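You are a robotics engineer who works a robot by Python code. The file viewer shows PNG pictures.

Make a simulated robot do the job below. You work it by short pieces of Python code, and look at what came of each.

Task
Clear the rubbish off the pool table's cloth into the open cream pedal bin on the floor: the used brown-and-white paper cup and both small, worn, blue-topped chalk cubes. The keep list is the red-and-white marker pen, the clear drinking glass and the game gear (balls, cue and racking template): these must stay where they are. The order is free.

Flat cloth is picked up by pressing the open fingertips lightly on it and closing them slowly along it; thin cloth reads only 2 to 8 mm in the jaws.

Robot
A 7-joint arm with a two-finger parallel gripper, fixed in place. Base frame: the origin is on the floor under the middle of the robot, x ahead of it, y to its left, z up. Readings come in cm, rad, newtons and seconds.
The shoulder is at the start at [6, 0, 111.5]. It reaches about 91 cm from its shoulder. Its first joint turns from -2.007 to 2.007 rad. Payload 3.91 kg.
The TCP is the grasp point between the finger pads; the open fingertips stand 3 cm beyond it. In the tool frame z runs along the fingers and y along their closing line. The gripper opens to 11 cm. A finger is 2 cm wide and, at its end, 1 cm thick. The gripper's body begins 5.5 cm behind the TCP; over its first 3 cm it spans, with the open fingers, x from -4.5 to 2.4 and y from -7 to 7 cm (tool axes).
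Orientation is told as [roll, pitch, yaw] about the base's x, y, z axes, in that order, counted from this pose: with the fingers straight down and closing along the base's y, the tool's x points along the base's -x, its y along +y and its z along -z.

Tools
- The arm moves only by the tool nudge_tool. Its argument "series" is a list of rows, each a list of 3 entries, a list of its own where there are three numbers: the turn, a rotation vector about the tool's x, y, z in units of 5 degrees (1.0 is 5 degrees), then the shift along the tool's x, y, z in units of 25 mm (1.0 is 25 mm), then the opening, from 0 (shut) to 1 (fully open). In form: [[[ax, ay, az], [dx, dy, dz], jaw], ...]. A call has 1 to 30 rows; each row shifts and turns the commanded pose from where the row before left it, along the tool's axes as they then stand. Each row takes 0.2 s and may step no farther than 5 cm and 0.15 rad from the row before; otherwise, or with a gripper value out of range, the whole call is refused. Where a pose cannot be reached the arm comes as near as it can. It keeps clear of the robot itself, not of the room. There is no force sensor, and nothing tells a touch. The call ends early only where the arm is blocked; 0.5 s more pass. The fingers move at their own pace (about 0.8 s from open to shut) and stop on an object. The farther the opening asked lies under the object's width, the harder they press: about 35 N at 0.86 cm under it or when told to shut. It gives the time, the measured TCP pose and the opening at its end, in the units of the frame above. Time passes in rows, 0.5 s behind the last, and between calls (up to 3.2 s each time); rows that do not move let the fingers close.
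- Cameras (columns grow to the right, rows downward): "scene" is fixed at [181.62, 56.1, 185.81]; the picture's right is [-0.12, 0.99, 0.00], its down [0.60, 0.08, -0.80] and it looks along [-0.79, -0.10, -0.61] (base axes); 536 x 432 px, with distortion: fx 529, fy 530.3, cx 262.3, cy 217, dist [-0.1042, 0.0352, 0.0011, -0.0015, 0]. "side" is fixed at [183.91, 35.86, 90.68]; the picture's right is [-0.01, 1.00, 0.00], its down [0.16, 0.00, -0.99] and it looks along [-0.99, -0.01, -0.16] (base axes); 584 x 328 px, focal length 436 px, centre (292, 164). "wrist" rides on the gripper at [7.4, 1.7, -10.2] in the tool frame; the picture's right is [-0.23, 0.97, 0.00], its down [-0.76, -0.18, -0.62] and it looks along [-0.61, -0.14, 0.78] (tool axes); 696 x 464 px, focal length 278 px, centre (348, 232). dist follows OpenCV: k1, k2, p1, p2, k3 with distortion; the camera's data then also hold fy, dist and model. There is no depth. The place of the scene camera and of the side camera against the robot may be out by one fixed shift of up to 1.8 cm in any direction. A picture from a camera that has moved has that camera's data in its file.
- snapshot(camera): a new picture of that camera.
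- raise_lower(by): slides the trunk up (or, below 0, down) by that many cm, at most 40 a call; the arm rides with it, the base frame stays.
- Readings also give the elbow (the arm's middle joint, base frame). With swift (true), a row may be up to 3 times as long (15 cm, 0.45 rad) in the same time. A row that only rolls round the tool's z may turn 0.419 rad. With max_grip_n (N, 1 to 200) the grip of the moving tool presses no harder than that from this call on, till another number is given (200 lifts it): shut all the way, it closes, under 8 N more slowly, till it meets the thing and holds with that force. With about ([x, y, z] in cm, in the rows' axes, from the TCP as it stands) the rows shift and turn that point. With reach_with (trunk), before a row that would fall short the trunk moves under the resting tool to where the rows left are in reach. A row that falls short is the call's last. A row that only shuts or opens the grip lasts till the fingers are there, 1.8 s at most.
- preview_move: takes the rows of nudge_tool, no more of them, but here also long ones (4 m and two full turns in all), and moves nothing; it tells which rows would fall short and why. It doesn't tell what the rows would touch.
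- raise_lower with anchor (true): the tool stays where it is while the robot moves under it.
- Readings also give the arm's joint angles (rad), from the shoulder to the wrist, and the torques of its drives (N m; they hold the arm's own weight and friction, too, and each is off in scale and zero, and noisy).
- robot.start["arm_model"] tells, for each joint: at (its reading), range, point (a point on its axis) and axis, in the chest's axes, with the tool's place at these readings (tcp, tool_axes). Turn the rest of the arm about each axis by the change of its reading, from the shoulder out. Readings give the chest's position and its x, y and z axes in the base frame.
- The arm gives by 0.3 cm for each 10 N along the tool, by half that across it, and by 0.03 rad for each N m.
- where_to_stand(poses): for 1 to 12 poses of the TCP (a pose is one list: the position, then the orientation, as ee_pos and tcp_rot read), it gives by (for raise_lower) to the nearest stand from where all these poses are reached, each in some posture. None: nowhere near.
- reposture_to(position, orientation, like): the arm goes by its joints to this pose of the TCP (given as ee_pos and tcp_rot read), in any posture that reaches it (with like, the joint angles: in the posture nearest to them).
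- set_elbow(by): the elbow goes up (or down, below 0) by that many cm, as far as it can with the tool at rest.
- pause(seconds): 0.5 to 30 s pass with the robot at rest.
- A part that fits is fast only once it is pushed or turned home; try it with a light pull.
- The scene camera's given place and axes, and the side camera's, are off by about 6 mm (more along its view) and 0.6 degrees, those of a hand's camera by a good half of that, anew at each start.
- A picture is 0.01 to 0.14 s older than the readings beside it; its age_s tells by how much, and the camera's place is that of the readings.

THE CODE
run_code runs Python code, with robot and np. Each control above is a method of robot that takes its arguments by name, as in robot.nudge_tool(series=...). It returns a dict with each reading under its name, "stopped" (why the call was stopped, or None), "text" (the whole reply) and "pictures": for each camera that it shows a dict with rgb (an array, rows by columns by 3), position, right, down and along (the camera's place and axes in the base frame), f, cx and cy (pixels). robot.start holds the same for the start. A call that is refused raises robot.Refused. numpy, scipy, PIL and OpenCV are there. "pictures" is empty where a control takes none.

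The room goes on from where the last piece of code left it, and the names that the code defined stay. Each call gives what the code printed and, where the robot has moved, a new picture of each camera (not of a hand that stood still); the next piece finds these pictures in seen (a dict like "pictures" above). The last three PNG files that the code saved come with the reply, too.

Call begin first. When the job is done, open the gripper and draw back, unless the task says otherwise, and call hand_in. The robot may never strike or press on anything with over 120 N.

Request:
begin()

```text
The code runs in /workdir/runs/start0.
time_s: 0.0
ee_pos: [62.47, 18.81, 107.23]
tcp_rot: [0.0, -0.001, 0.001]
width: 11.0
joint angles: [-0.169, 0.777, 0.29, 1.229, -0.22, 1.166, 0.466]
joint torques: [1.05, -21.01, 0.99, -6.3, -0.22, -0.26, -0.13]
elbow: [35.27, 6.03, 136.84]
trunk travel left (down, up): [-70.0, 29.0]
chest position: [0.03, -0.01, 111.63]
chest axes: [[1.0, -0.0002, -0.0002], [0.0002, 1.0, -0.0001], [0.0002, 0.0001, 1.0]]
at 0 s; pictures: scene, wrist, side
```

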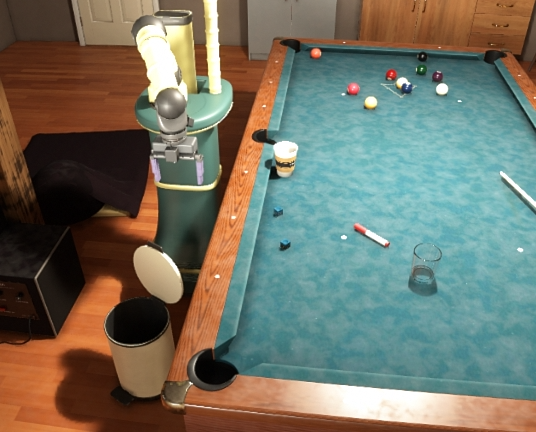

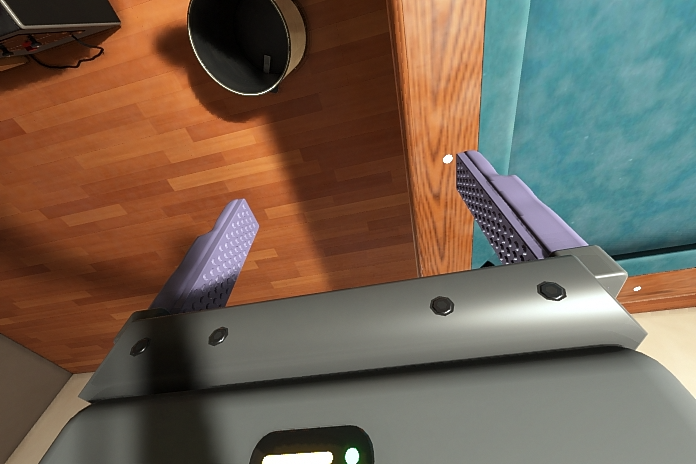

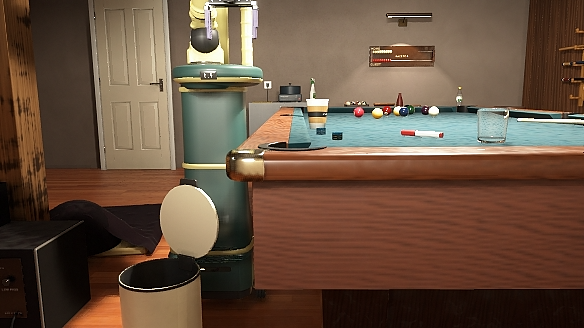

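```python
import numpy as np, cv2
from PIL import Image
print({k:v for k,v in robot.start.items() if k not in('pictures',)})
P=robot.start['pictures']
for k,p in P.items():
    print(k,{a:b for a,b in p.items() if a!='rgb'})
def zoom(p,box,s,name):
    im=Image.fromarray(np.asarray(p['rgb']).astype(np.uint8)).crop(box)
    im=im.resize((im.width*s,im.height*s),Image.BICUBIC); im.save(name)
zoom(P['scene'],(230,120,410,280),6,'a.png')
zoom(P['side'],(270,70,450,160),6,'b.png')
zoom(P['scene'],(80,230,240,420),5,'c.png')
```

```text
{'stopped': None, 'text': 'time_s: 0.0\nee_pos: [62.47, 18.81, 107.23]\ntcp_rot: [0.0, -0.001, 0.001]\nwidth: 11.0\njoint angles: [-0.169, 0.777, 0.29, 1.229, -0.22, 1.166, 0.466]\njoint torques: [1.05, -21.01, 0.99, -6.3, -0.22, -0.26, -0.13]\nelbow: [35.27, 6.03, 136.84]\ntrunk travel left (down, up): [-70.0, 29.0]\nchest position: [0.03, -0.01, 111.63]\nchest axes: [[1.0, -0.0002, -0.0002], [0.0002, 1.0, -0.0001], [0.0002, 0.0001, 1.0]]', 'time_s': 0.0, 'ee_pos': [62.47, 18.81, 107.23], 'tcp_rot': [0.0, -0.001, 0.001], 'width': 11.0, 'joint angles': [-0.169, 0.777, 0.29, 1.229, -0.22, 1.166, 0.466], 'joint torques': [1.05, -21.01, 0.99, -6.3, -0.22, -0.26, -0.13], 'elbow': [35.27, 6.03, 136.84], 'trunk travel left (down, up)': [-70.0, 29.0], 'chest position': [0.03, -0.01, 111.63], 'chest axes': [[1.0, -0.0002, -0.0002], [0.0002, 1.0, -0.0001], [0.0002, 0.0001, 1.0]], 'arm_model': {'at': [-0.16877, 0.77685, 0.28903, 1.22924, -0.22009, 1.16518, 0.46583], 'range': [[-1.95477, 1.95477], [-0.31416, 2.70526], [-2.56563, 2.56563], [0.03491, 2.56563], [-2.86234, 2.86234], [-2.00713, 2.00713], [-3.00197, 3.00197]], 'point': [[5.98, -0.01, -9.98], [5.98, -0.01, 0.02], [14.03, 1.36, 8.34], [35.17, 6.05, 25.21], [45.01, 10.08, 24.65], [62.41, 18.82, 16.3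], [62.41, 18.82, 9.3]], 'axis': [[0.0002, 0.0001, -1.0], [-0.168, 0.9858, 0.0], [0.6909, 0.1177, 0.7133], [-0.3615, 0.9107, 0.1999], [0.8213, 0.4125, -0.3941], [-0.4491, 0.8935, -0.0008], [0.0008, -0.0005, -1.0]], 'slides': [False, False, False, False, False, False, False], 'tcp': [62.42, 18.81, -4.2], 'tool_axes': [[-1.0, 0.0, -0.0008], [0.0, 1.0, -0.0005], [0.0008, -0.0005, -1.0]]}}
scene {'position': array([181.62,  56.1 , 185.81]), 'right': array([-0.1238,  0.9923,  0.    ]), 'down': array([ 0.6016,  0.0751, -0.7953]), 'along': array([-0.7892, -0.0985, -0.6062]), 'f': 529.0, 'cx': 262.3, 'cy': 217.0, 'fy': 530.3, 'dist': array([-0.1042,  0.0352,  0.0011, -0.0015,  0.    ]), 'model': 'radial', 'age_s': 0.104}
wrist {'position': array([ 55.16,  20.46, 117.37]), 'right': array([0.2268, 0.974 , 0.    ]), 'down': array([ 0.761 , -0.1772,  0.624 ]), 'along': array([ 0.6078, -0.1415, -0.7815]), 'f': 277.5, 'cx': 348.0, 'cy': 232.0, 'age_s': 0.037}
side {'position': array([183.91,  35.86,  90.68]), 'right': array([-0.0091,  1.    ,  0.    ]), 'down': array([ 0.1617,  0.0015, -0.9868]), 'along': array([-0.9868, -0.009 , -0.1617]), 'f': 436.3, 'cx': 292.0, 'cy': 164.0, 'age_s': 0.063}
at 0 s; pictures: a.png, b.png, c.png
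```

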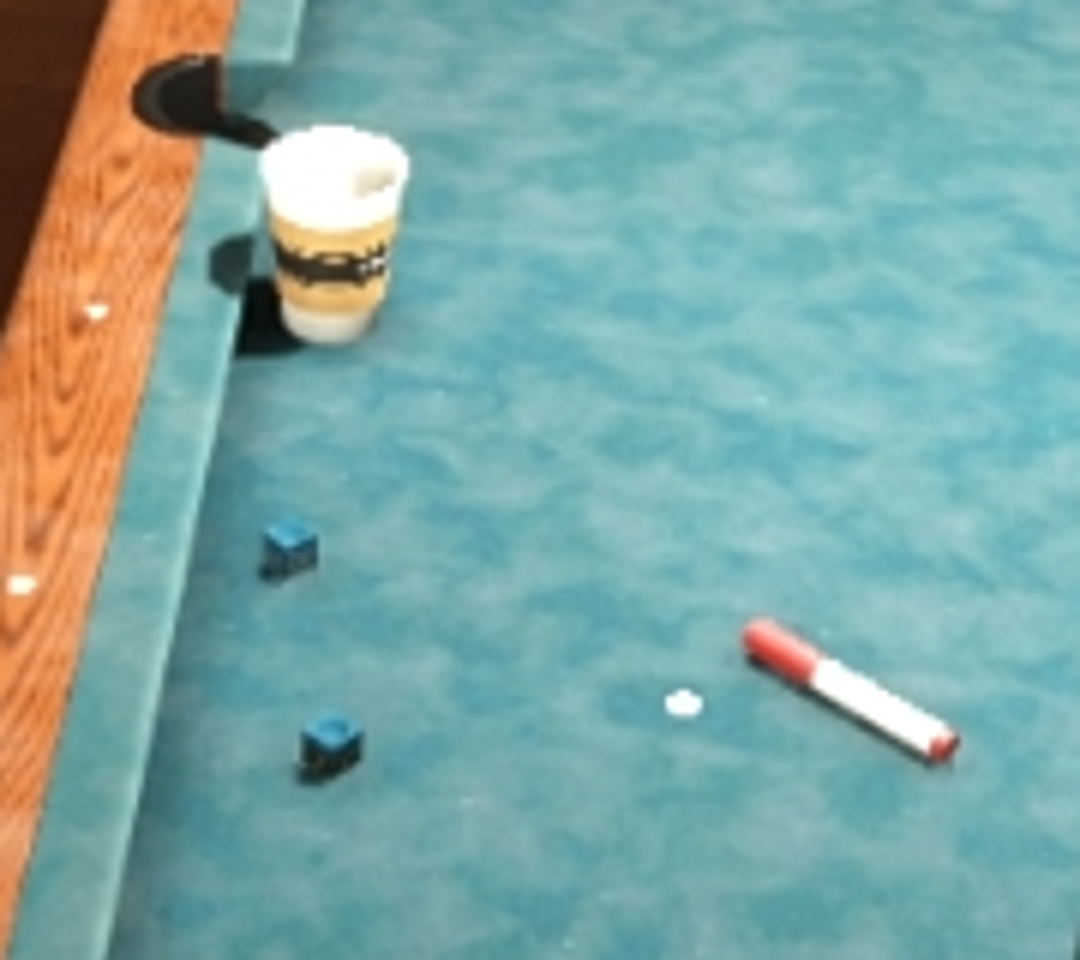

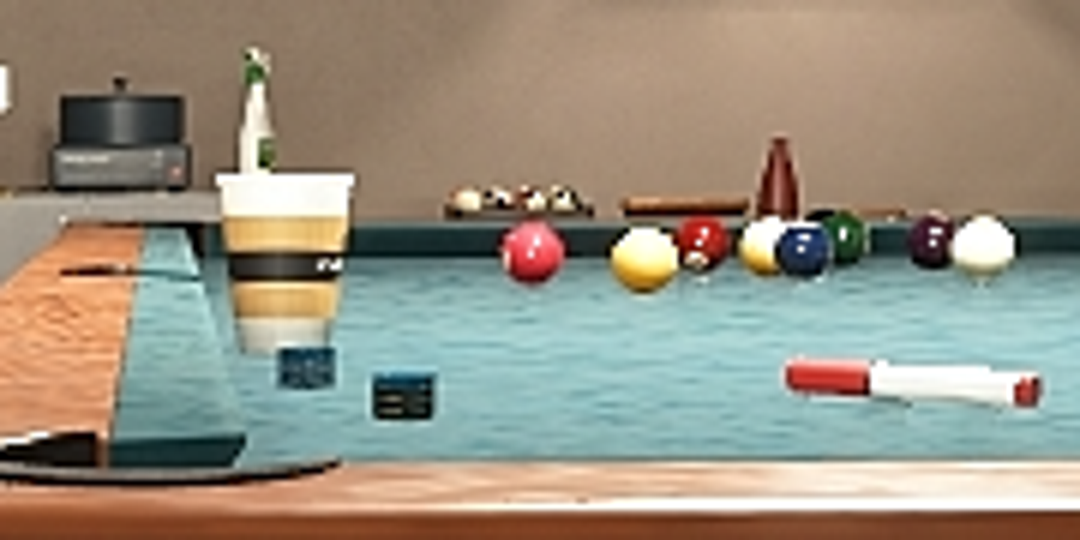

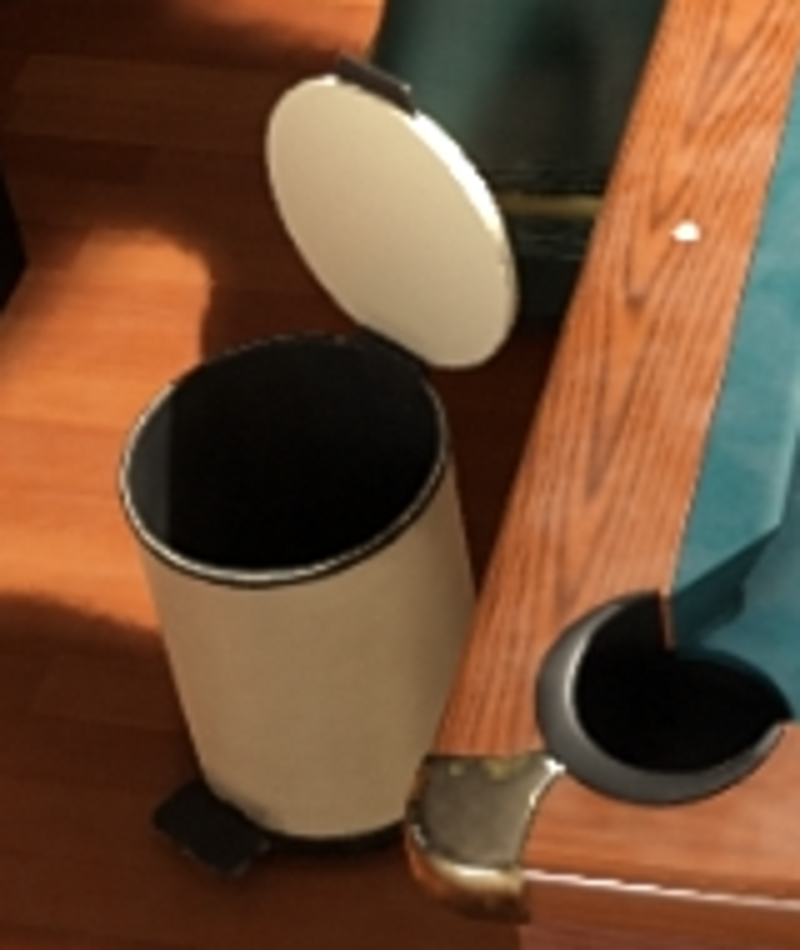

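```python
from scipy.spatial.transform import Rotation as Rot
def ray(p,u,v):
    fx=p['f']; fy=p.get('fy',fx)
    if 'dist' in p:
        K=np.array([[fx,0,p['cx']],[0,fy,p['cy']],[0,0,1.]])
        x,y=cv2.undistortPoints(np.array([[[u,v]]],float),K,np.array(p['dist'],float))[0,0]
    else: x,y=(u-p['cx'])/fx,(v-p['cy'])/fy
    d=x*np.array(p['right'])+y*np.array(p['down'])+np.array(p['along'])
    return np.array(p['position'],float),d/np.linalg.norm(d)
def proj(p,X):
    d=np.array(X,float)-p['position']; z=d@p['along']; x=d@p['right']/z; y=d@p['down']/z
    if 'dist' in p:
        k1,k2,p1,p2,k3=p['dist']; r=x*x+y*y; g=1+k1*r+k2*r*r+k3*r**3
        x,y=x*g+2*p1*x*y+p2*(r+2*x*x), y*g+p1*(r+2*y*y)+2*p2*x*y
    return np.array([p['cx']+p['f']*x,p['cy']+p.get('fy',p['f'])*y])
def tri(*obs):
    A=np.zeros((3,3));b=np.zeros(3);rs=[]
    for p,u,v in obs:
        o,d=ray(p,u,v);M=np.eye(3)-np.outer(d,d);A+=M;b+=M@o;rs.append((o,M))
    X=np.linalg.solve(A,b)
    return X.round(2),[round(float(np.linalg.norm(M@(X-o))),2) for o,M in rs]
def onz(p,u,v,z):
    o,d=ray(p,u,v);return (o+d*(z-o[2])/d[2]).round(2)
S,D,W=P['scene'],P['side'],P['wrist']
s=lambda u,v:(S,230+u/6-.5,120+v/6-.5)
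d=lambda u,v:(D,270+u/6-.5,70+v/6-.5)
print('cube1 top',tri(s(290,535),d(306,350)))
print('cube2 top',tri(s(332,730),d(404,376)))
print('cup top',tri(s(335,163),d(286,176)))
print('cup bottom',tri(s(328,318),d(286,350)))
print('pen red',tri(s(755,635),d(790,375)))
print('pen end',tri(s(945,745),d(1030,390)))
print('bin', tri((S,137,321),(D,159.5,273),(W,238,30)))
print('bin', tri((S,137,321),(D,159.5,273)))
print('lid', tri((S,158,274),(D,189,221)))
print('lid top', tri((S,155,246),(D,189,182)))
print('diamond', tri((S,217,276.5),(W,447.5,159)))
```

```text
cube1 top (array([37.49, 43.75, 79.06]), [0.34, 0.34])
cube2 top (array([54.37, 47.67, 79.13]), [0.34, 0.34])
cup top (array([11.39, 43.77, 88.32]), [0.36, 0.36])
cup bottom (array([11.41, 43.74, 77.02]), [0.5, 0.5])
pen red (array([42.12, 69.83, 78.07]), [0.18, 0.18])
pen end (array([50.48, 79.87, 78.1 ]), [0.34, 0.34])
bin (array([53.12, -7.34, 33.59]), [0.83, 0.49, 0.85])
bin (array([54.98, -7.03, 34.93]), [0.22, 0.22])
lid (array([42.33, -0.55, 48.05]), [0.43, 0.43])
lid top (array([41.57, -0.23, 61.3 ]), [0.43, 0.43])
diamond (array([74.15, 29.97, 80.81]), [0.33, 0.33])
at 0 s; pictures: none, as the robot has not moved
```

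```python
R0=np.diag([-1.,1,-1])
def Rm(rpy): return Rot.from_euler('xyz',rpy).as_matrix()@R0
def rpy_of(R): return Rot.from_matrix(R@R0).as_euler('xyz')
last=robot.start
jaw=1.0
def show(r):
    print({k:r[k] for k in ('stopped','time_s','ee_pos','tcp_rot','width','joint angles','elbow','chest position') if k in r})
def rows_to(p0,Ra,p1,Rb,j,step=3.0,astep=0.1):
    p0=np.array(p0,float);p1=np.array(p1,float)
    rv=Rot.from_matrix(Ra.T@Rb).as_rotvec()
    n=max(1,int(np.ceil(max(np.linalg.norm(p1-p0)/step,np.linalg.norm(rv)/astep))))
    rows=[];R=Ra.copy()
    for i in range(n):
        dp=R.T@((p1-p0)/n)
        rows.append([list(map(float,np.degrees(rv/n)/5)),list(map(float,dp/2.5)),float(j)])
        R=R@Rot.from_rotvec(rv/n).as_matrix()
    return rows
def plan(pos,rpy=None,j=None,step=3.0,astep=0.1):
    Ra=Rm(last['tcp_rot']);Rb=Ra if rpy is None else Rm(rpy)
    return rows_to(last['ee_pos'],Ra,pos,Rb,jaw if j is None else j,step,astep)
def go(pos,rpy=None,j=None,step=3.0,astep=0.1,**kw):
    global last,jaw
    if j is not None: jaw=j
    rows=plan(pos,rpy,jaw,step,astep)
    for i in range(0,len(rows),30):
        last=robot.nudge_tool(series=rows[i:i+30],**kw)
        if last['stopped']: break
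    show(last); return last
def prev(pos,rpy=None):
    r=robot.preview_move(series=plan(pos,rpy,step=4.5,astep=0.14)[:30]); print(r['text'])
def grip(j,n=1,**kw):
    global last,jaw
    jaw=j
    last=robot.nudge_tool(series=[[[0,0,0],[0,0,0],float(j)]]*n,**kw); show(last)
prev([52,47,100],[0,0,0])
for poses in ([[54.4,47.7,79,0,0,0]],[[37.5,43.7,79,0,0,0]],[[11.4,43.8,84,0,0,0]],[[11.4,43.8,84,0,0,1.57]],[[55,-7,42,0,0,0]],[[55,-7,42,0,0,-1.0]]):
    print(poses,robot.where_to_stand(poses=poses)['text'])
go([52,47,100],[0,0,0])
```

```text
every row is in reach
[[54.4, 47.7, 79, 0, 0, 0]] by: None
[[37.5, 43.7, 79, 0, 0, 0]] by: 0.0
[[11.4, 43.8, 84, 0, 0, 0]] by: 0.0
[[11.4, 43.8, 84, 0, 0, 1.57]] by: 0.0
[[55, -7, 42, 0, 0, 0]] by: -30.0
[[55, -7, 42, 0, 0, -1.0]] by: -30.0
{'stopped': None, 'time_s': 2.7, 'ee_pos': [52.13, 46.95, 99.94], 'tcp_rot': [-0.001, -0.001, 0.001], 'width': 11.0, 'joint angles': [-0.705, 1.045, 0.237, 0.897, -0.22, 1.22, 0.902], 'elbow': [32.45, 23.63, 127.81], 'chest position': [0.04, -0.02, 111.63]}
at 3 s; pictures: scene, wrist, side
```

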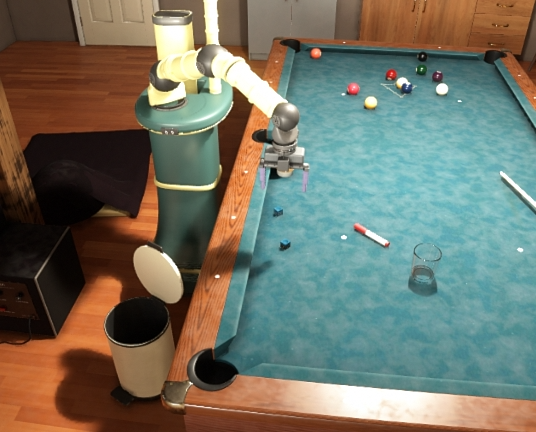

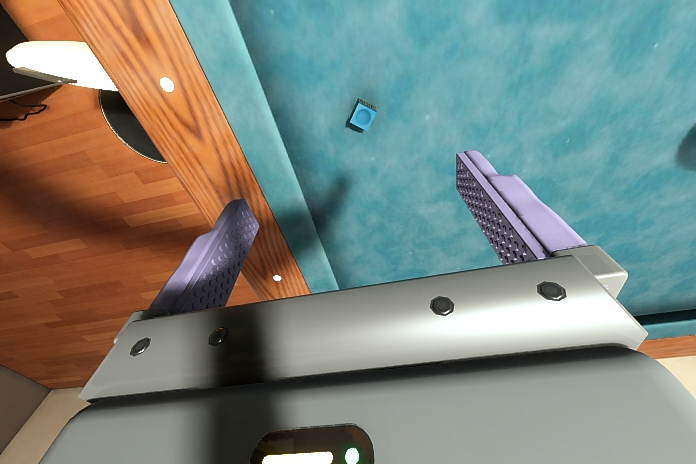

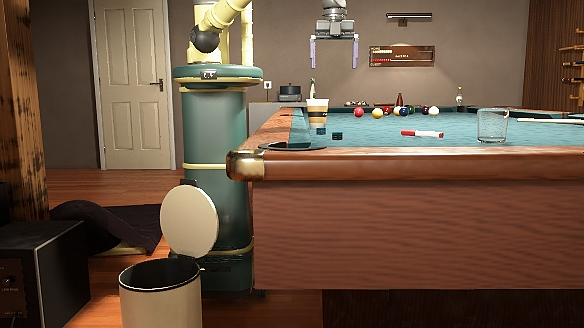

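```python
W1=seen['wrist'];S1=seen['scene'];D1=seen['side']
zoom(W1,(330,85,400,145),12,'a.png')
zoom(D1,(295,0,375,80),10,'b.png')
zoom(S1,(245,130,325,210),10,'c.png')
print(onz(W1,363,116,79.1))
def lean(az,t,yaw):
    # fingers lean outward toward azimuth az by t, after yaw
    ax=np.array([np.sin(az),-np.cos(az),0])
    return Rot.from_matrix(Rot.from_rotvec(ax*t).as_matrix()@Rot.from_euler('z',yaw).as_matrix()).as_euler('xyz')
for t in (0,0.1,0.2,0.3):
    o=lean(0.78,t,0.5); print(t,Rm(o)[:,2].round(2),robot.where_to_stand(poses=[[54.4,47.7,80.5,*map(float,o)]])['text'])
    prev([54.4,47.7,80.5],o)
```

```text
[53.69 48.23 79.1 ]
0 [ 0.  0. -1.] by: None
every row is in reach
0.1 [ 0.07  0.07 -1.  ] by: -10.0
every row is in reach
0.2 [ 0.14  0.14 -0.98] by: -10.0
every row is in reach
0.3 [ 0.21  0.21 -0.96] by: -10.0
every row is in reach
at 3 s; pictures: scene, wrist, side, a.png, b.png, c.png
```

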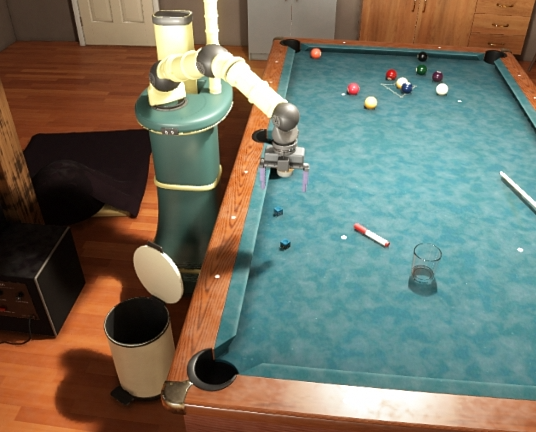

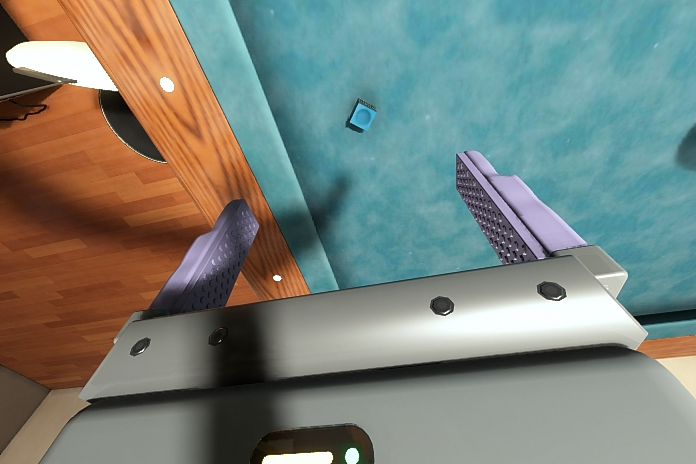

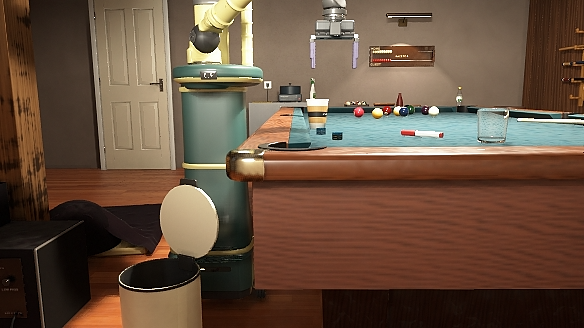

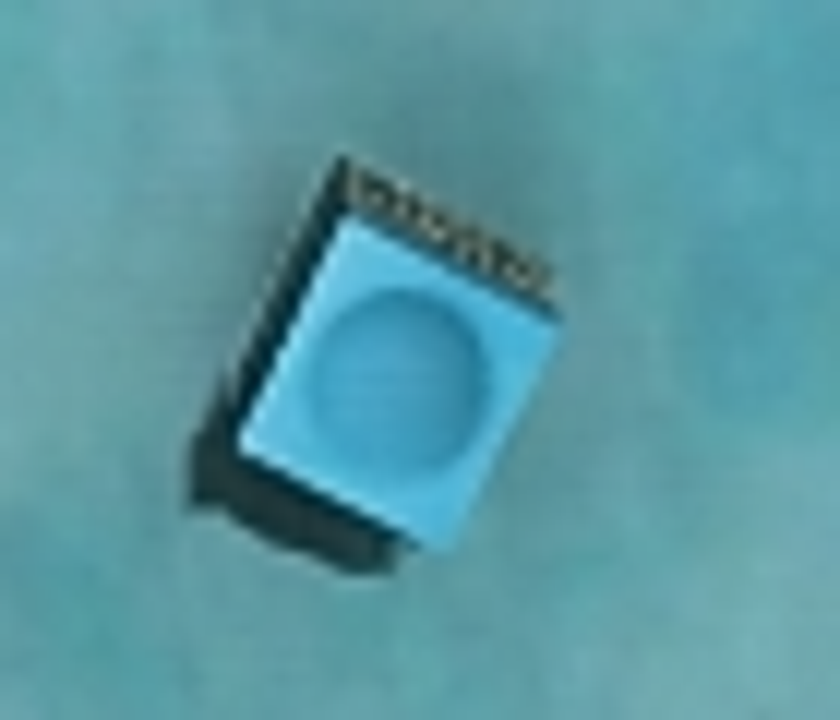

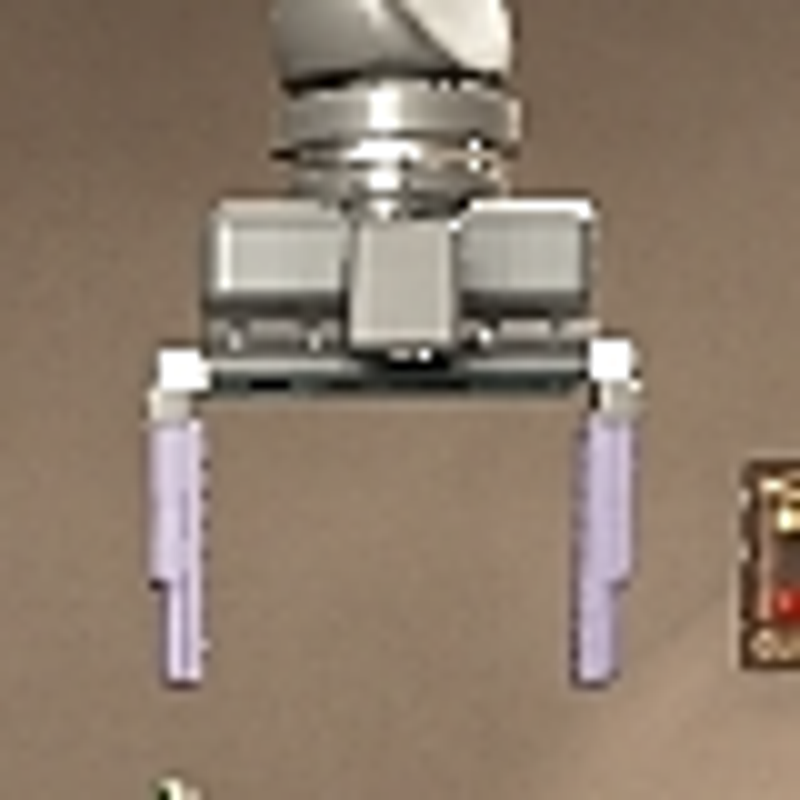

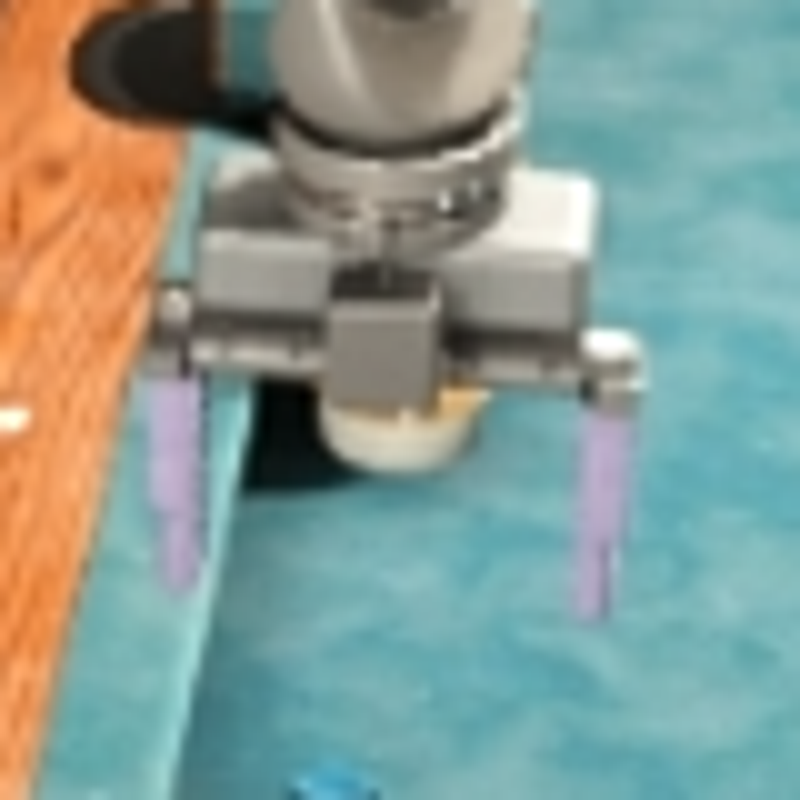

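```python
w=lambda u,v:(W1,330+u/12-.5,85+v/12-.5)
C=np.array([onz(*w(u,v),79.1) for u,v in [(347,217),(565,320),(447,552),(236,447)]]);print(C,C.mean(0))
for i in range(4):
    e=C[(i+1)%4]-C[i];print(np.linalg.norm(e).round(2),np.degrees(np.arctan2(e[1],e[0])).round(1))
s1=lambda u,v:(S1,245+u/10-.5,130+v/10-.5); d1=lambda u,v:(D1,295+u/10-.5,v/10-.5)
print(tri(s1(178,592),d1(185,685)),tri(s1(592,618),d1(595,685)))
p=np.array(last['ee_pos'])
print(p+[0,-6,-3],p+[0,6,-3])
print(proj(W1,p+[0,-5.5,-3]),proj(W1,p+[0,5.5,-3]))
for a in ([-1,5.5,-3],[1,5.5,-3],[-1,-5.5,-3],[1,-5.5,-3]): print(a,proj(W1,p+a))
print('cushion nose',[onz(W1,u,v,80.6) for u,v in [(232,5),(285,150),(337,287)]])
print('diamond',tri((W1,167,84.5),(W,447.5,159)) , onz(W1,167,84.5,81),onz(W1,277,278,81))
zoom(W1,(200,130,520,270),4,'a.png')
```

```text
[[52.26 48.03 79.1 ]
 [53.53 49.73 79.1 ]
 [55.29 48.34 79.1 ]
 [53.94 46.65 79.1 ]] [53.755  48.1875 79.1   ]
2.12 53.2
2.24 -38.3
2.16 -128.6
2.17 140.6
(array([53.55, 40.46, 97.82]), [0.35, 0.35]) (array([53.32, 52.56, 97.8 ]), [0.24, 0.24])
[52.13 40.95 96.94] [52.13 52.95 96.94]
[253.45210613 209.18995741] [451.63407135 168.93678645]
[-1, 5.5, -3] [451.62696178 150.63784528]
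[1, 5.5, -3] [451.64059999 185.74051018]
[-1, -5.5, -3] [245.54239849 194.39297229]
[1, -5.5, -3] [260.77754845 222.8939356 ]
cushion nose [array([42.2 , 39.45, 80.6 ]), array([54.84, 39.19, 80.6 ]), array([78.32, 39.01, 80.6 ])]
diamond (array([55.61, 31.08, 93.65]), [11.79, 11.79]) [46.15 30.8  81.  ] [73.74 30.62 81.  ]
at 3 s; pictures: a.png
```

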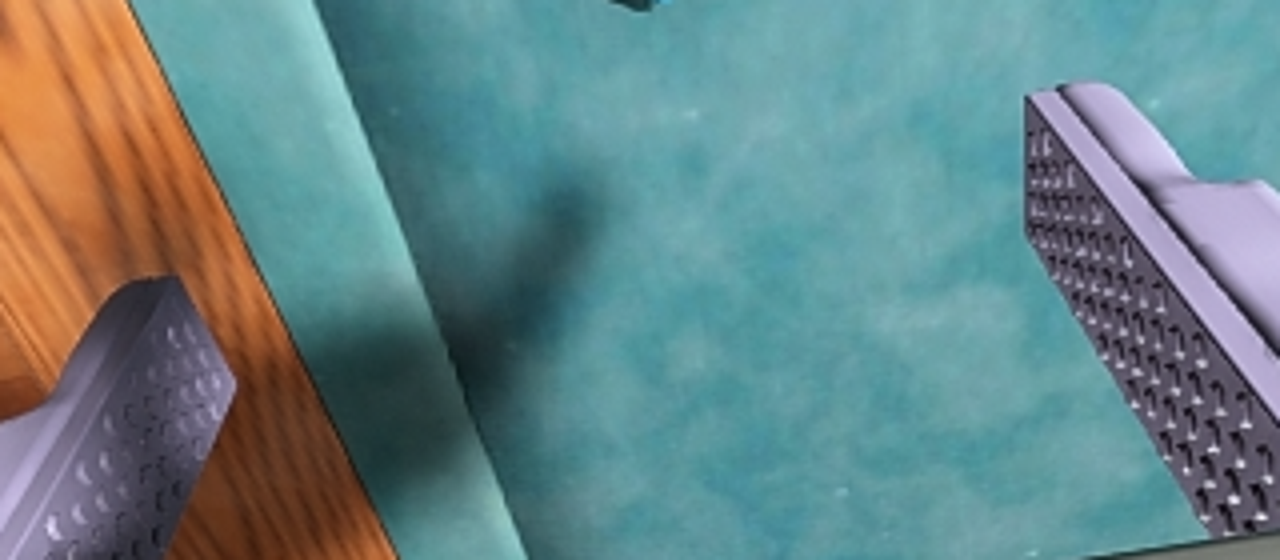

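```python
yaw=np.radians(52)
go([53.9,48.15,88],[0,0,yaw],j=0.55)
W2=last['pictures']['wrist'] if last['pictures'] else robot.snapshot(camera='wrist')['pictures']['wrist']
c=proj(W2,[53.9,48.15,78.3]);print(c)
b2=(int(c[0])-50,int(c[1])-50,int(c[0])+50,int(c[1])+50);print(b2)
zoom(W2,b2,9,'a.png')
```

```text
{'stopped': None, 'time_s': 5.2, 'ee_pos': [53.83, 48.15, 88.03], 'tcp_rot': [-0.003, -0.001, 0.906], 'width': 6.08, 'joint angles': [-0.668, 1.3, 0.374, 0.754, -0.398, 1.138, 0.042], 'elbow': [35.3, 24.98, 118.29], 'chest position': [0.02, -0.01, 111.63]}
[349.13853112 144.04075411]
(299, 94, 399, 194)
at 5 s; pictures: scene, wrist, side, a.png
```

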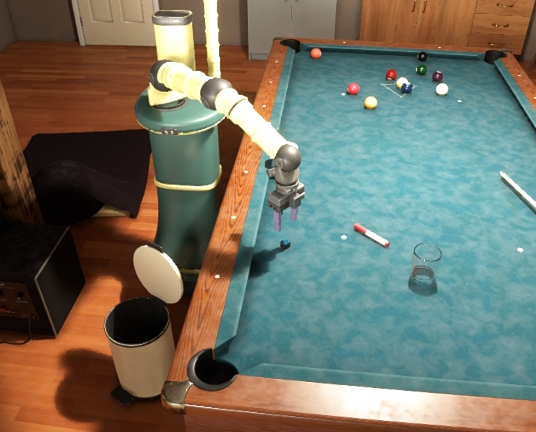

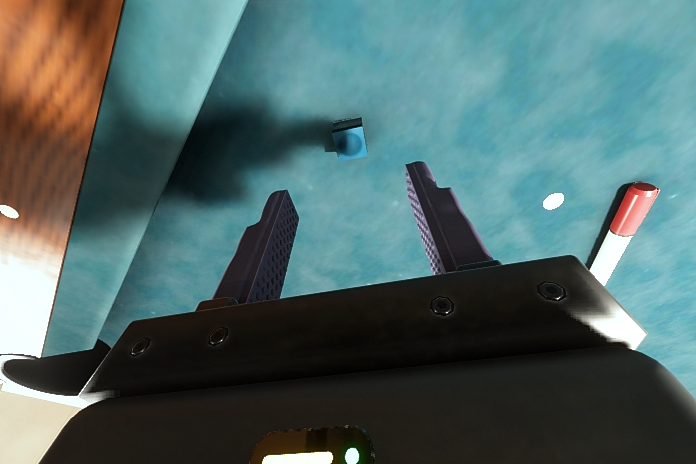

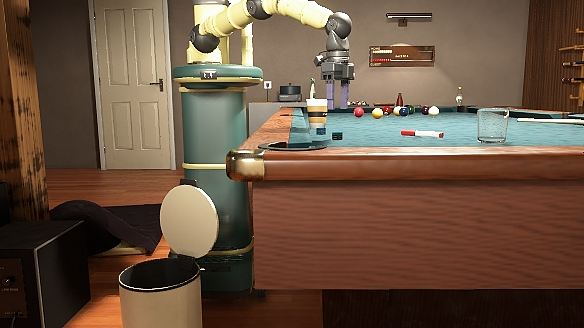

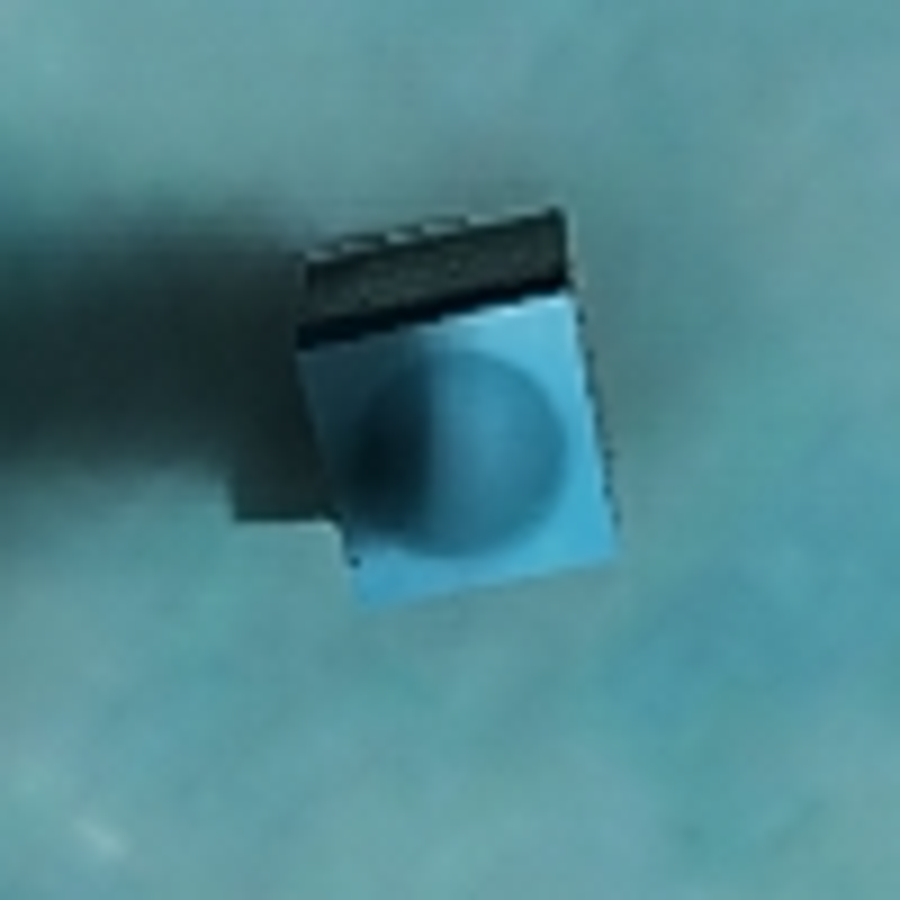

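```python
w2=lambda u,v:(W2,299+u/9-.5,94+v/9-.5)
a=[(347,217),(565,320),(447,552),(236,447)]; b=[(575,293),(618,562),(362,607),(297,352)]
for k in range(4):
    print(k,[tri(w(*a[i]),w2(*b[(i+k)%4])) for i in range(4)])
print(tri(w(400,385),w2(460,455)))
go([53.9,48.15,82.5],[0,0,yaw],step=2)
D3=robot.snapshot(camera='side')['pictures']['side']
zoom(D3,(305,95,375,155),14,'a.png')
```

```text
0 [(array([52.32, 48.01, 78.59]), [0.07, 0.07]), (array([53.74, 49.75, 78.38]), [0.0, 0.0]), (array([55.46, 48.33, 78.37]), [0.07, 0.07]), (array([54.04, 46.61, 78.51]), [0.06, 0.06])]
1 [(array([51.68, 48.06, 83.66]), [0.51, 0.51]), (array([55.68, 49.51, 74.94]), [1.0, 1.0]), (array([57.12, 48.07, 71.09]), [0.87, 0.87]), (array([51.7 , 46.85, 84.29]), [0.69, 0.69])]
2 [(array([52.47, 47.6 , 83.02]), [1.23, 1.23]), (array([60.44, 50.42, 56.02]), [0.35, 0.35]), (array([52.74, 47.77, 82.5 ]), [1.45, 1.45]), (array([51.58, 47.15, 86.45]), [0.17, 0.17])]
3 [(array([54.44, 47.63, 73.91]), [0.93, 0.93]), (array([54.34, 49.64, 73.07]), [0.91, 0.91]), (array([53.04, 48.29, 83.43]), [0.74, 0.74]), (array([52.8 , 46.9 , 84.24]), [0.39, 0.39])]
(array([53.94, 48.19, 78.27]), [0.05, 0.05])
{'stopped': None, 'time_s': 6.3, 'ee_pos': [53.82, 48.06, 82.5], 'tcp_rot': [-0.002, 0.001, 0.903], 'width': 6.08, 'joint angles': [-0.682, 1.403, 0.358, 0.7, -0.403, 1.086, 0.037], 'elbow': [35.46, 25.48, 114.35], 'chest position': [0.01, -0.02, 111.63]}
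at 6 s; pictures: scene, wrist, side, a.png
```

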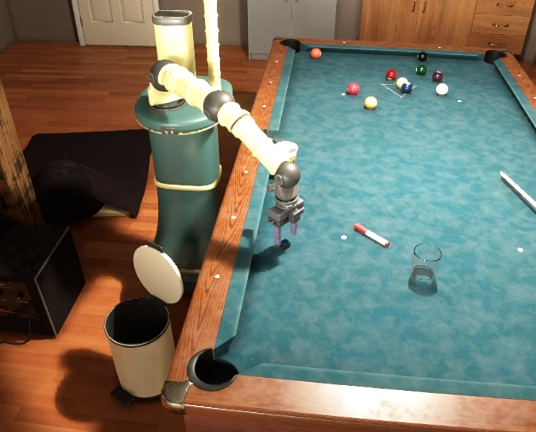

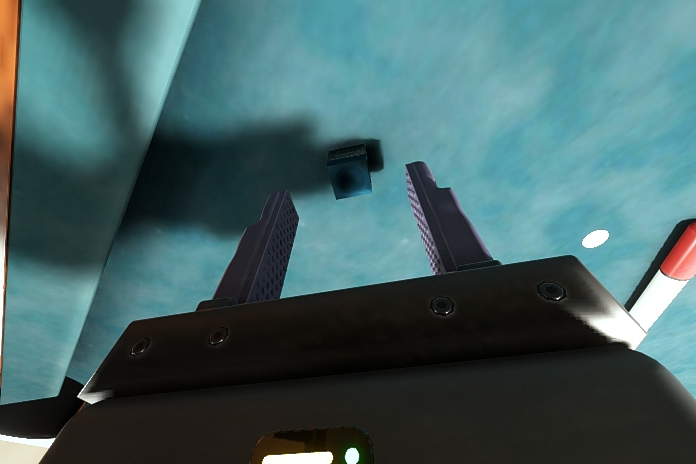

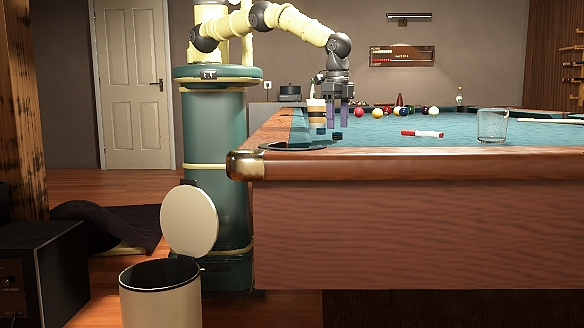

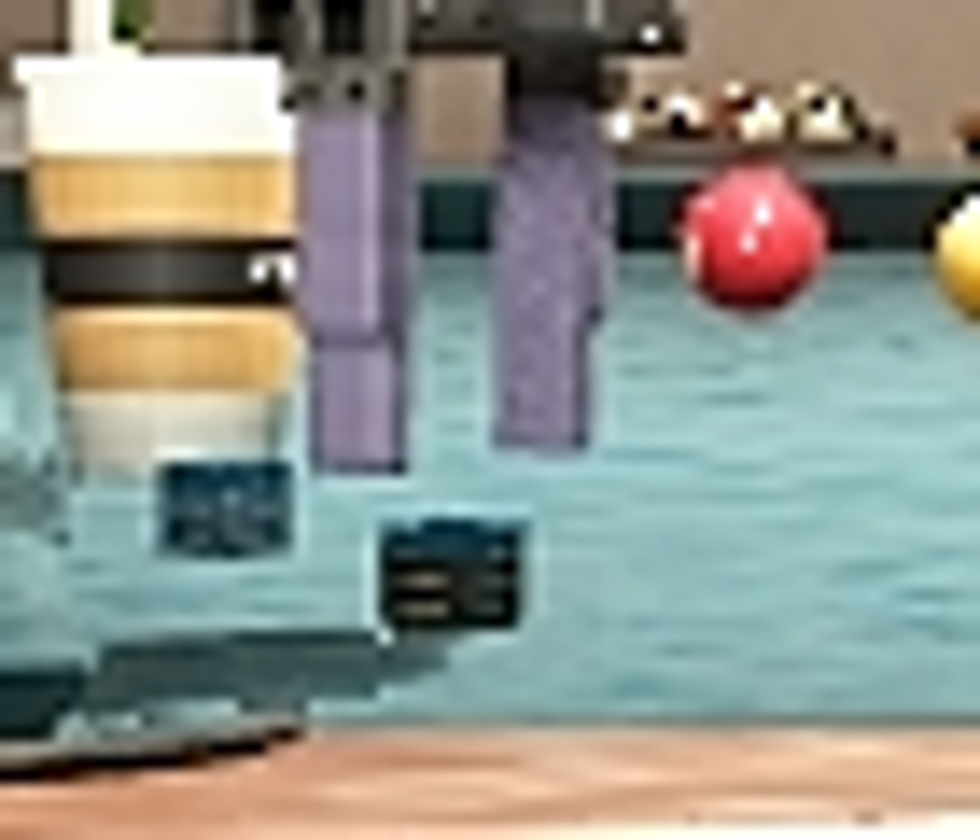

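```python
go([53.92,48.18,79.45],[0,0,yaw],step=1.2)
grip(0,max_grip_n=15)
go([53.9,48.15,88],[0,0,yaw],step=2)
```

```text
{'stopped': None, 'time_s': 7.5, 'ee_pos': [53.9, 48.28, 79.47], 'tcp_rot': [0.007, 0.001, 0.905], 'width': 6.08, 'joint angles': [-0.691, 1.48, 0.358, 0.618, -0.398, 1.087, 0.014], 'elbow': [35.03, 25.83, 111.59], 'chest position': [0.03, 0.0, 111.63]}
{'stopped': None, 'time_s': 9.9, 'ee_pos': [53.92, 48.24, 79.46], 'tcp_rot': [0.007, 0.003, 0.911], 'width': 2.19, 'joint angles': [-0.691, 1.482, 0.358, 0.616, -0.398, 1.089, 0.007], 'elbow': [35.15, 25.72, 111.52], 'chest position': [0.02, -0.01, 111.63]}
{'stopped': None, 'time_s': 11.5, 'ee_pos': [53.82, 48.04, 88.07], 'tcp_rot': [0.003, -0.004, 0.912], 'width': 2.18, 'joint angles': [-0.656, 1.312, 0.412, 0.756, -0.44, 1.133, 0.052], 'elbow': [35.59, 24.53, 118.65], 'chest position': [-0.02, -0.05, 111.95]}
at 12 s; pictures: scene, wrist, side
```

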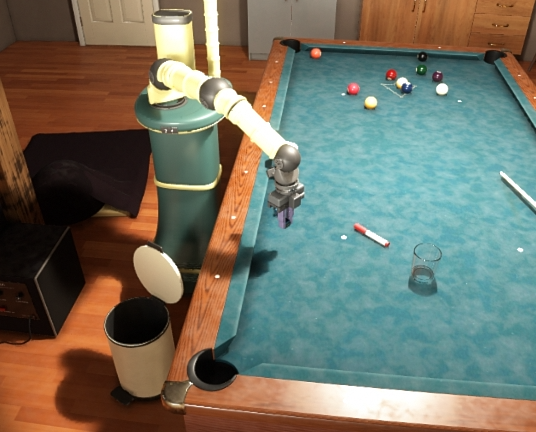

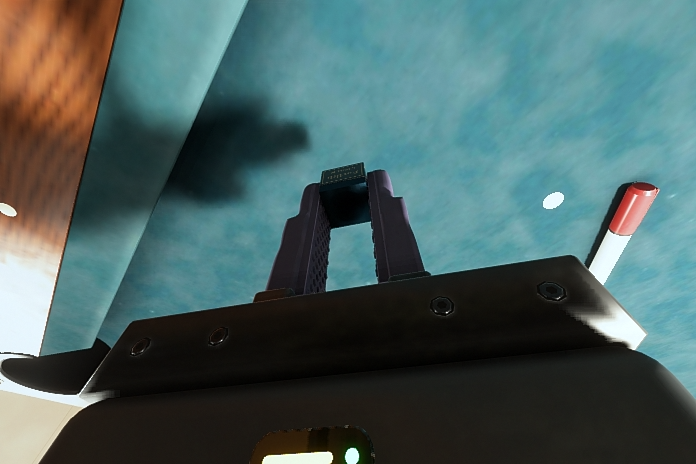

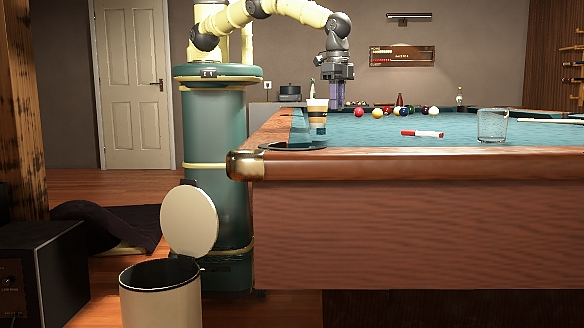

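```python
go([53,45,93],[0,0,yaw])
go([55,-7,90],[0,0,yaw])
W4=last['pictures']['wrist']
```

```text
{'stopped': None, 'time_s': 12.4, 'ee_pos': [53.0, 45.13, 92.98], 'tcp_rot': [0.001, 0.006, 0.9], 'width': 2.18, 'joint angles': [-0.593, 1.14, 0.412, 0.995, -0.424, 1.086, 0.082], 'elbow': [35.61, 22.11, 124.93], 'chest position': [-0.01, -0.04, 111.95]}
{'stopped': None, 'time_s': 16.5, 'ee_pos': [55.14, -6.77, 90.01], 'tcp_rot': [-0.002, -0.005, 0.911], 'width': 2.18, 'joint angles': [0.414, 0.862, 0.393, 1.808, -0.557, 0.578, -0.581], 'elbow': [35.51, -11.56, 134.83], 'chest position': [-0.02, -0.06, 111.99]}
Traceback (most recent call last):
  File "code9", line 3, in <module>
    W4=last['pictures']['wrist']
       ~~~~~~~~~~~~~~~~^^^^^^^^^
KeyError: 'wrist'
at 17 s; pictures: scene, wrist, side
```

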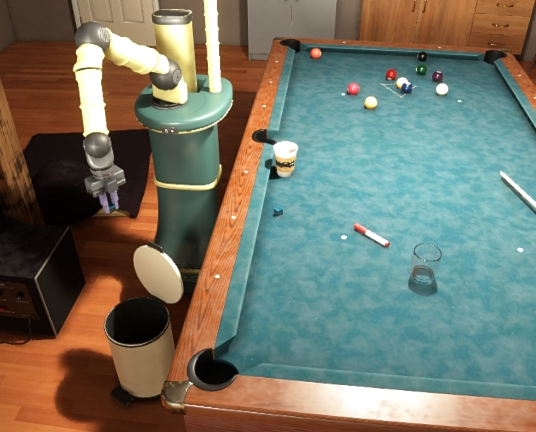

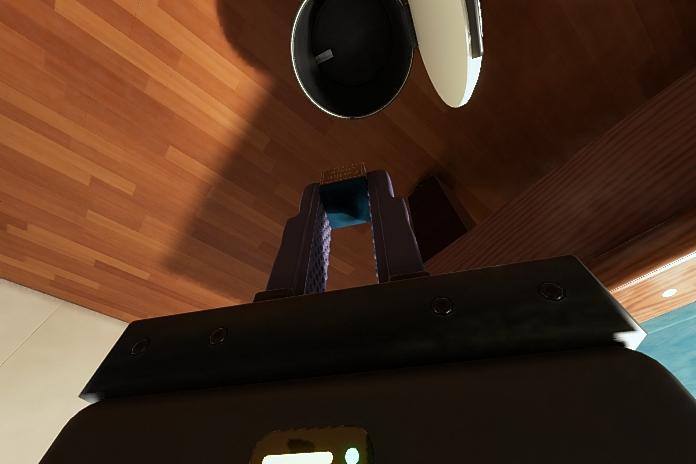

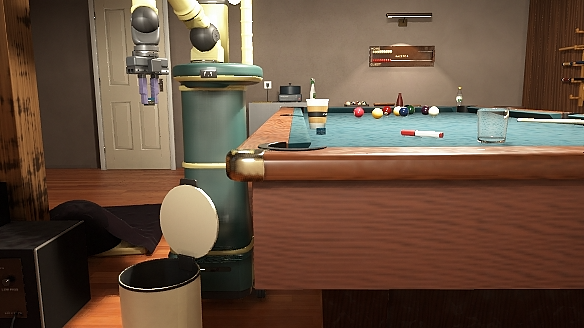

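```python
W4=seen['wrist']
def circ(Q):
    Q=np.array(Q)[:,:2];A=np.c_[2*Q,np.ones(len(Q))];x=np.linalg.lstsq(A,(Q**2).sum(1),rcond=None)[0]
    return x[:2].round(2),np.sqrt(x[2]+x[:2]@x[:2]).round(2)
for z in (32,34,36):
    print(z,circ([onz(W4,u,v,z) for u,v in [(291,45),(300,85),(325,110),(350,118),(385,108),(405,82),(413,50),(305,3)]]),
      circ([onz(W,u,v,z) for u,v in [(188,15),(197,55),(220,85),(250,95),(278,83),(291,50),(282,10)]]),
      circ([onz(S,80+u/5-.5,230+v/5-.5,z) for u,v in [(120,475),(170,385),(320,333),(430,380),(450,440),(380,548),(255,585),(160,555)]]))
print('lid handle',tri((W4,476,25),(S,155,246.5)),onz(W4,476,25,60),onz(W4,457,107,48),onz(W4,410,20,34))
zoom(W4,(270,0,500,130),4,'a.png')
for z in (45,38,33):
    print(z,robot.where_to_stand(poses=[[55,-7,z,0,0,float(yaw)]])['text'])
prev([55,-7,62],[0,0,yaw])
```

```text
32 (array([54.7 , -6.17]), np.float64(12.56)) (array([54.81, -7.41]), np.float64(12.71)) (array([52.1 , -8.74]), np.float64(12.68))
34 (array([54.54, -6.33]), np.float64(12.19)) (array([54.82, -6.76]), np.float64(12.41)) (array([53.79, -7.9 ]), np.float64(12.52))
36 (array([54.38, -6.49]), np.float64(11.82)) (array([54.83, -6.11]), np.float64(12.11)) (array([55.47, -7.06]), np.float64(12.35))
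lid handle (array([41.74, -0.18, 61.64]), [0.47, 0.47]) [41.09  0.72 60.  ] [47.66 11.76 48.  ] [43.19 -1.57 34.  ]
45 by: -20.0
38 by: -30.0
33 by: -40.0
every row is in reach
at 17 s; pictures: scene, wrist, side, a.png
```

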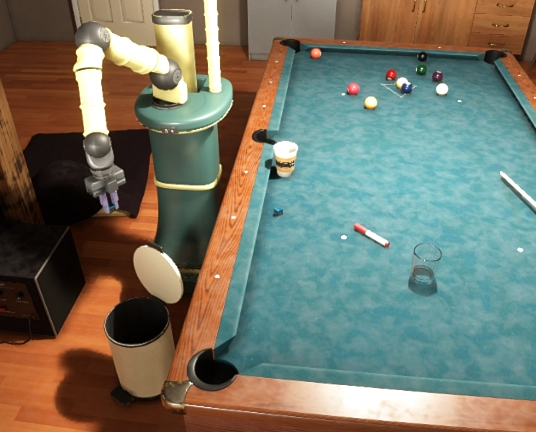

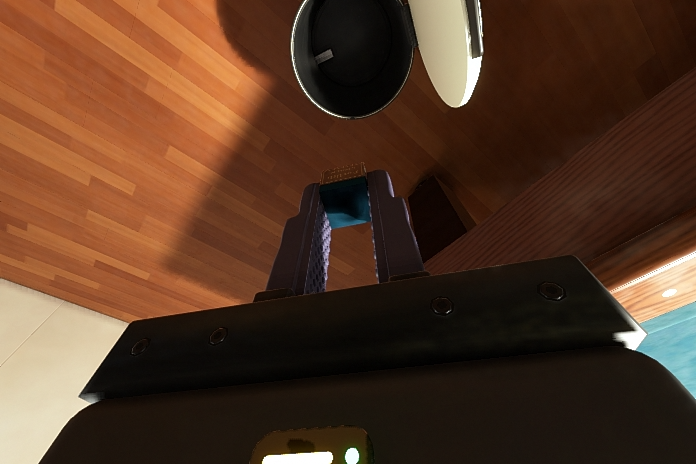

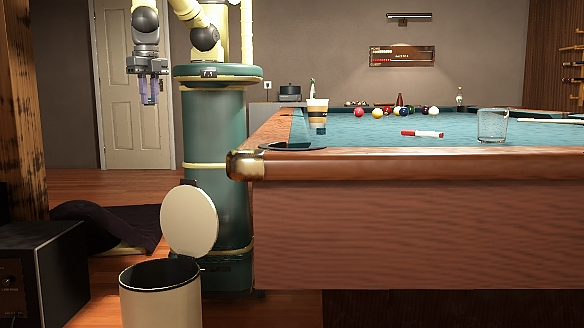

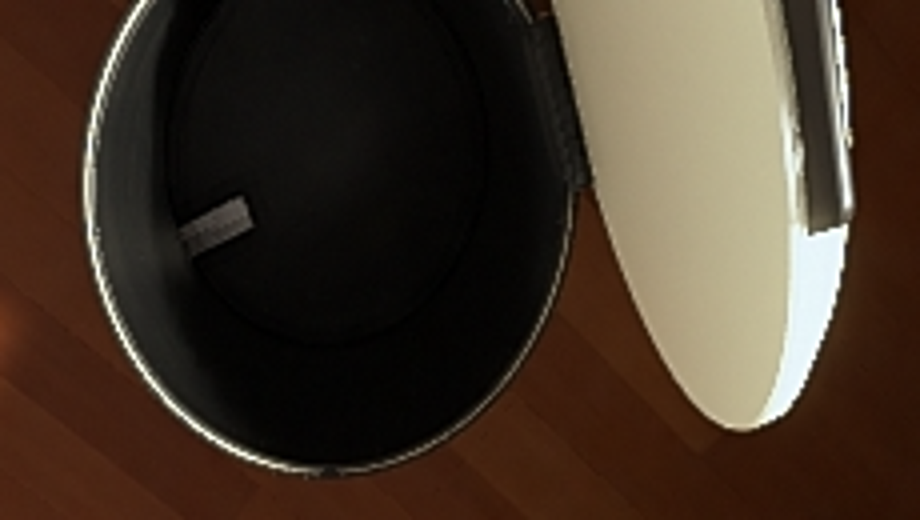

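```python
BIN=[55.5,-7.2]
go(BIN+[68],[0,0,yaw])
last=robot.raise_lower(by=-20);show(last)
```

```text
{'stopped': None, 'time_s': 18.6, 'ee_pos': [55.48, -7.34, 67.92], 'tcp_rot': [-0.004, -0.004, 0.911], 'width': 2.18, 'joint angles': [0.288, 1.344, 0.199, 1.562, -0.693, 0.304, -0.483], 'elbow': [43.39, -10.44, 117.21], 'chest position': [-0.02, -0.04, 111.98]}
{'stopped': None, 'time_s': 21.6, 'ee_pos': [55.38, -7.59, 47.99], 'tcp_rot': [-0.001, -0.005, 0.908], 'width': 2.18, 'joint angles': [0.29, 1.339, 0.199, 1.569, -0.695, 0.3, -0.482], 'elbow': [43.3, -10.26, 97.49], 'chest position': [-0.09, -0.03, 91.92]}
at 22 s; pictures: scene, wrist, side
```

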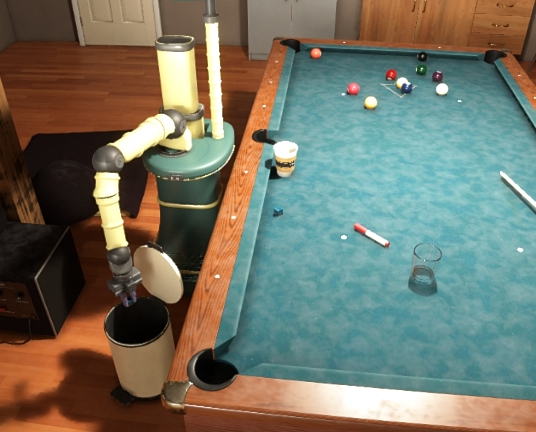

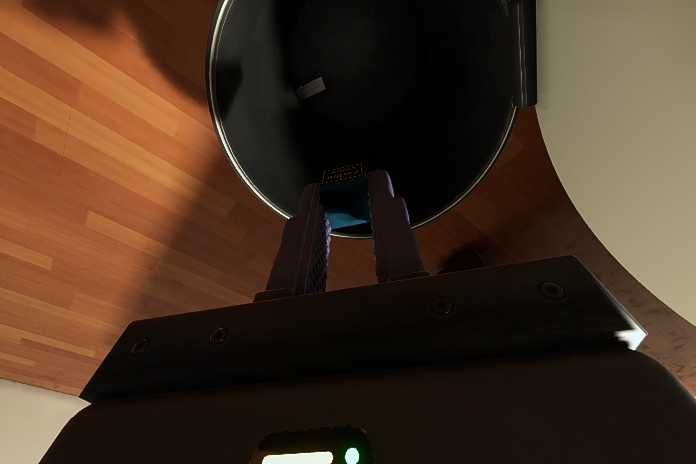

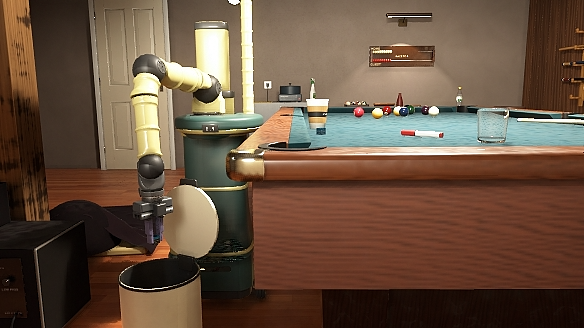

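```python
W5=seen['wrist']
for z in (33,34,35,36):
    print(z,circ([onz(W5,u,v,z) for u,v in [(208,60),(215,125),(245,180),(285,215),(350,236),(420,225),(475,185),(512,125),(218,5)]]))
last=robot.raise_lower(by=-17);show(last)
if not last['stopped']:
    grip(0.5,n=3)
```

```text
33 (array([54.51, -6.42]), np.float64(13.11))
34 (array([54.31, -6.66]), np.float64(12.59))
35 (array([54.11, -6.9 ]), np.float64(12.06))
36 (array([53.91, -7.13]), np.float64(11.54))
{'stopped': None, 'time_s': 24.2, 'ee_pos': [55.46, -7.51, 30.89], 'tcp_rot': [-0.001, -0.005, 0.908], 'width': 2.18, 'joint angles': [0.291, 1.347, 0.199, 1.559, -0.695, 0.302, -0.482], 'elbow': [43.24, -10.37, 80.3], 'chest position': [0.14, 0.02, 75.29]}
{'stopped': None, 'time_s': 25.9, 'ee_pos': [55.63, -7.21, 30.87], 'tcp_rot': [-0.001, -0.002, 0.909], 'width': 5.46, 'joint angles': [0.286, 1.349, 0.202, 1.553, -0.693, 0.307, -0.482], 'elbow': [43.46, -10.31, 80.28], 'chest position': [0.13, 0.03, 75.28]}
at 26 s; pictures: scene, wrist, side
```

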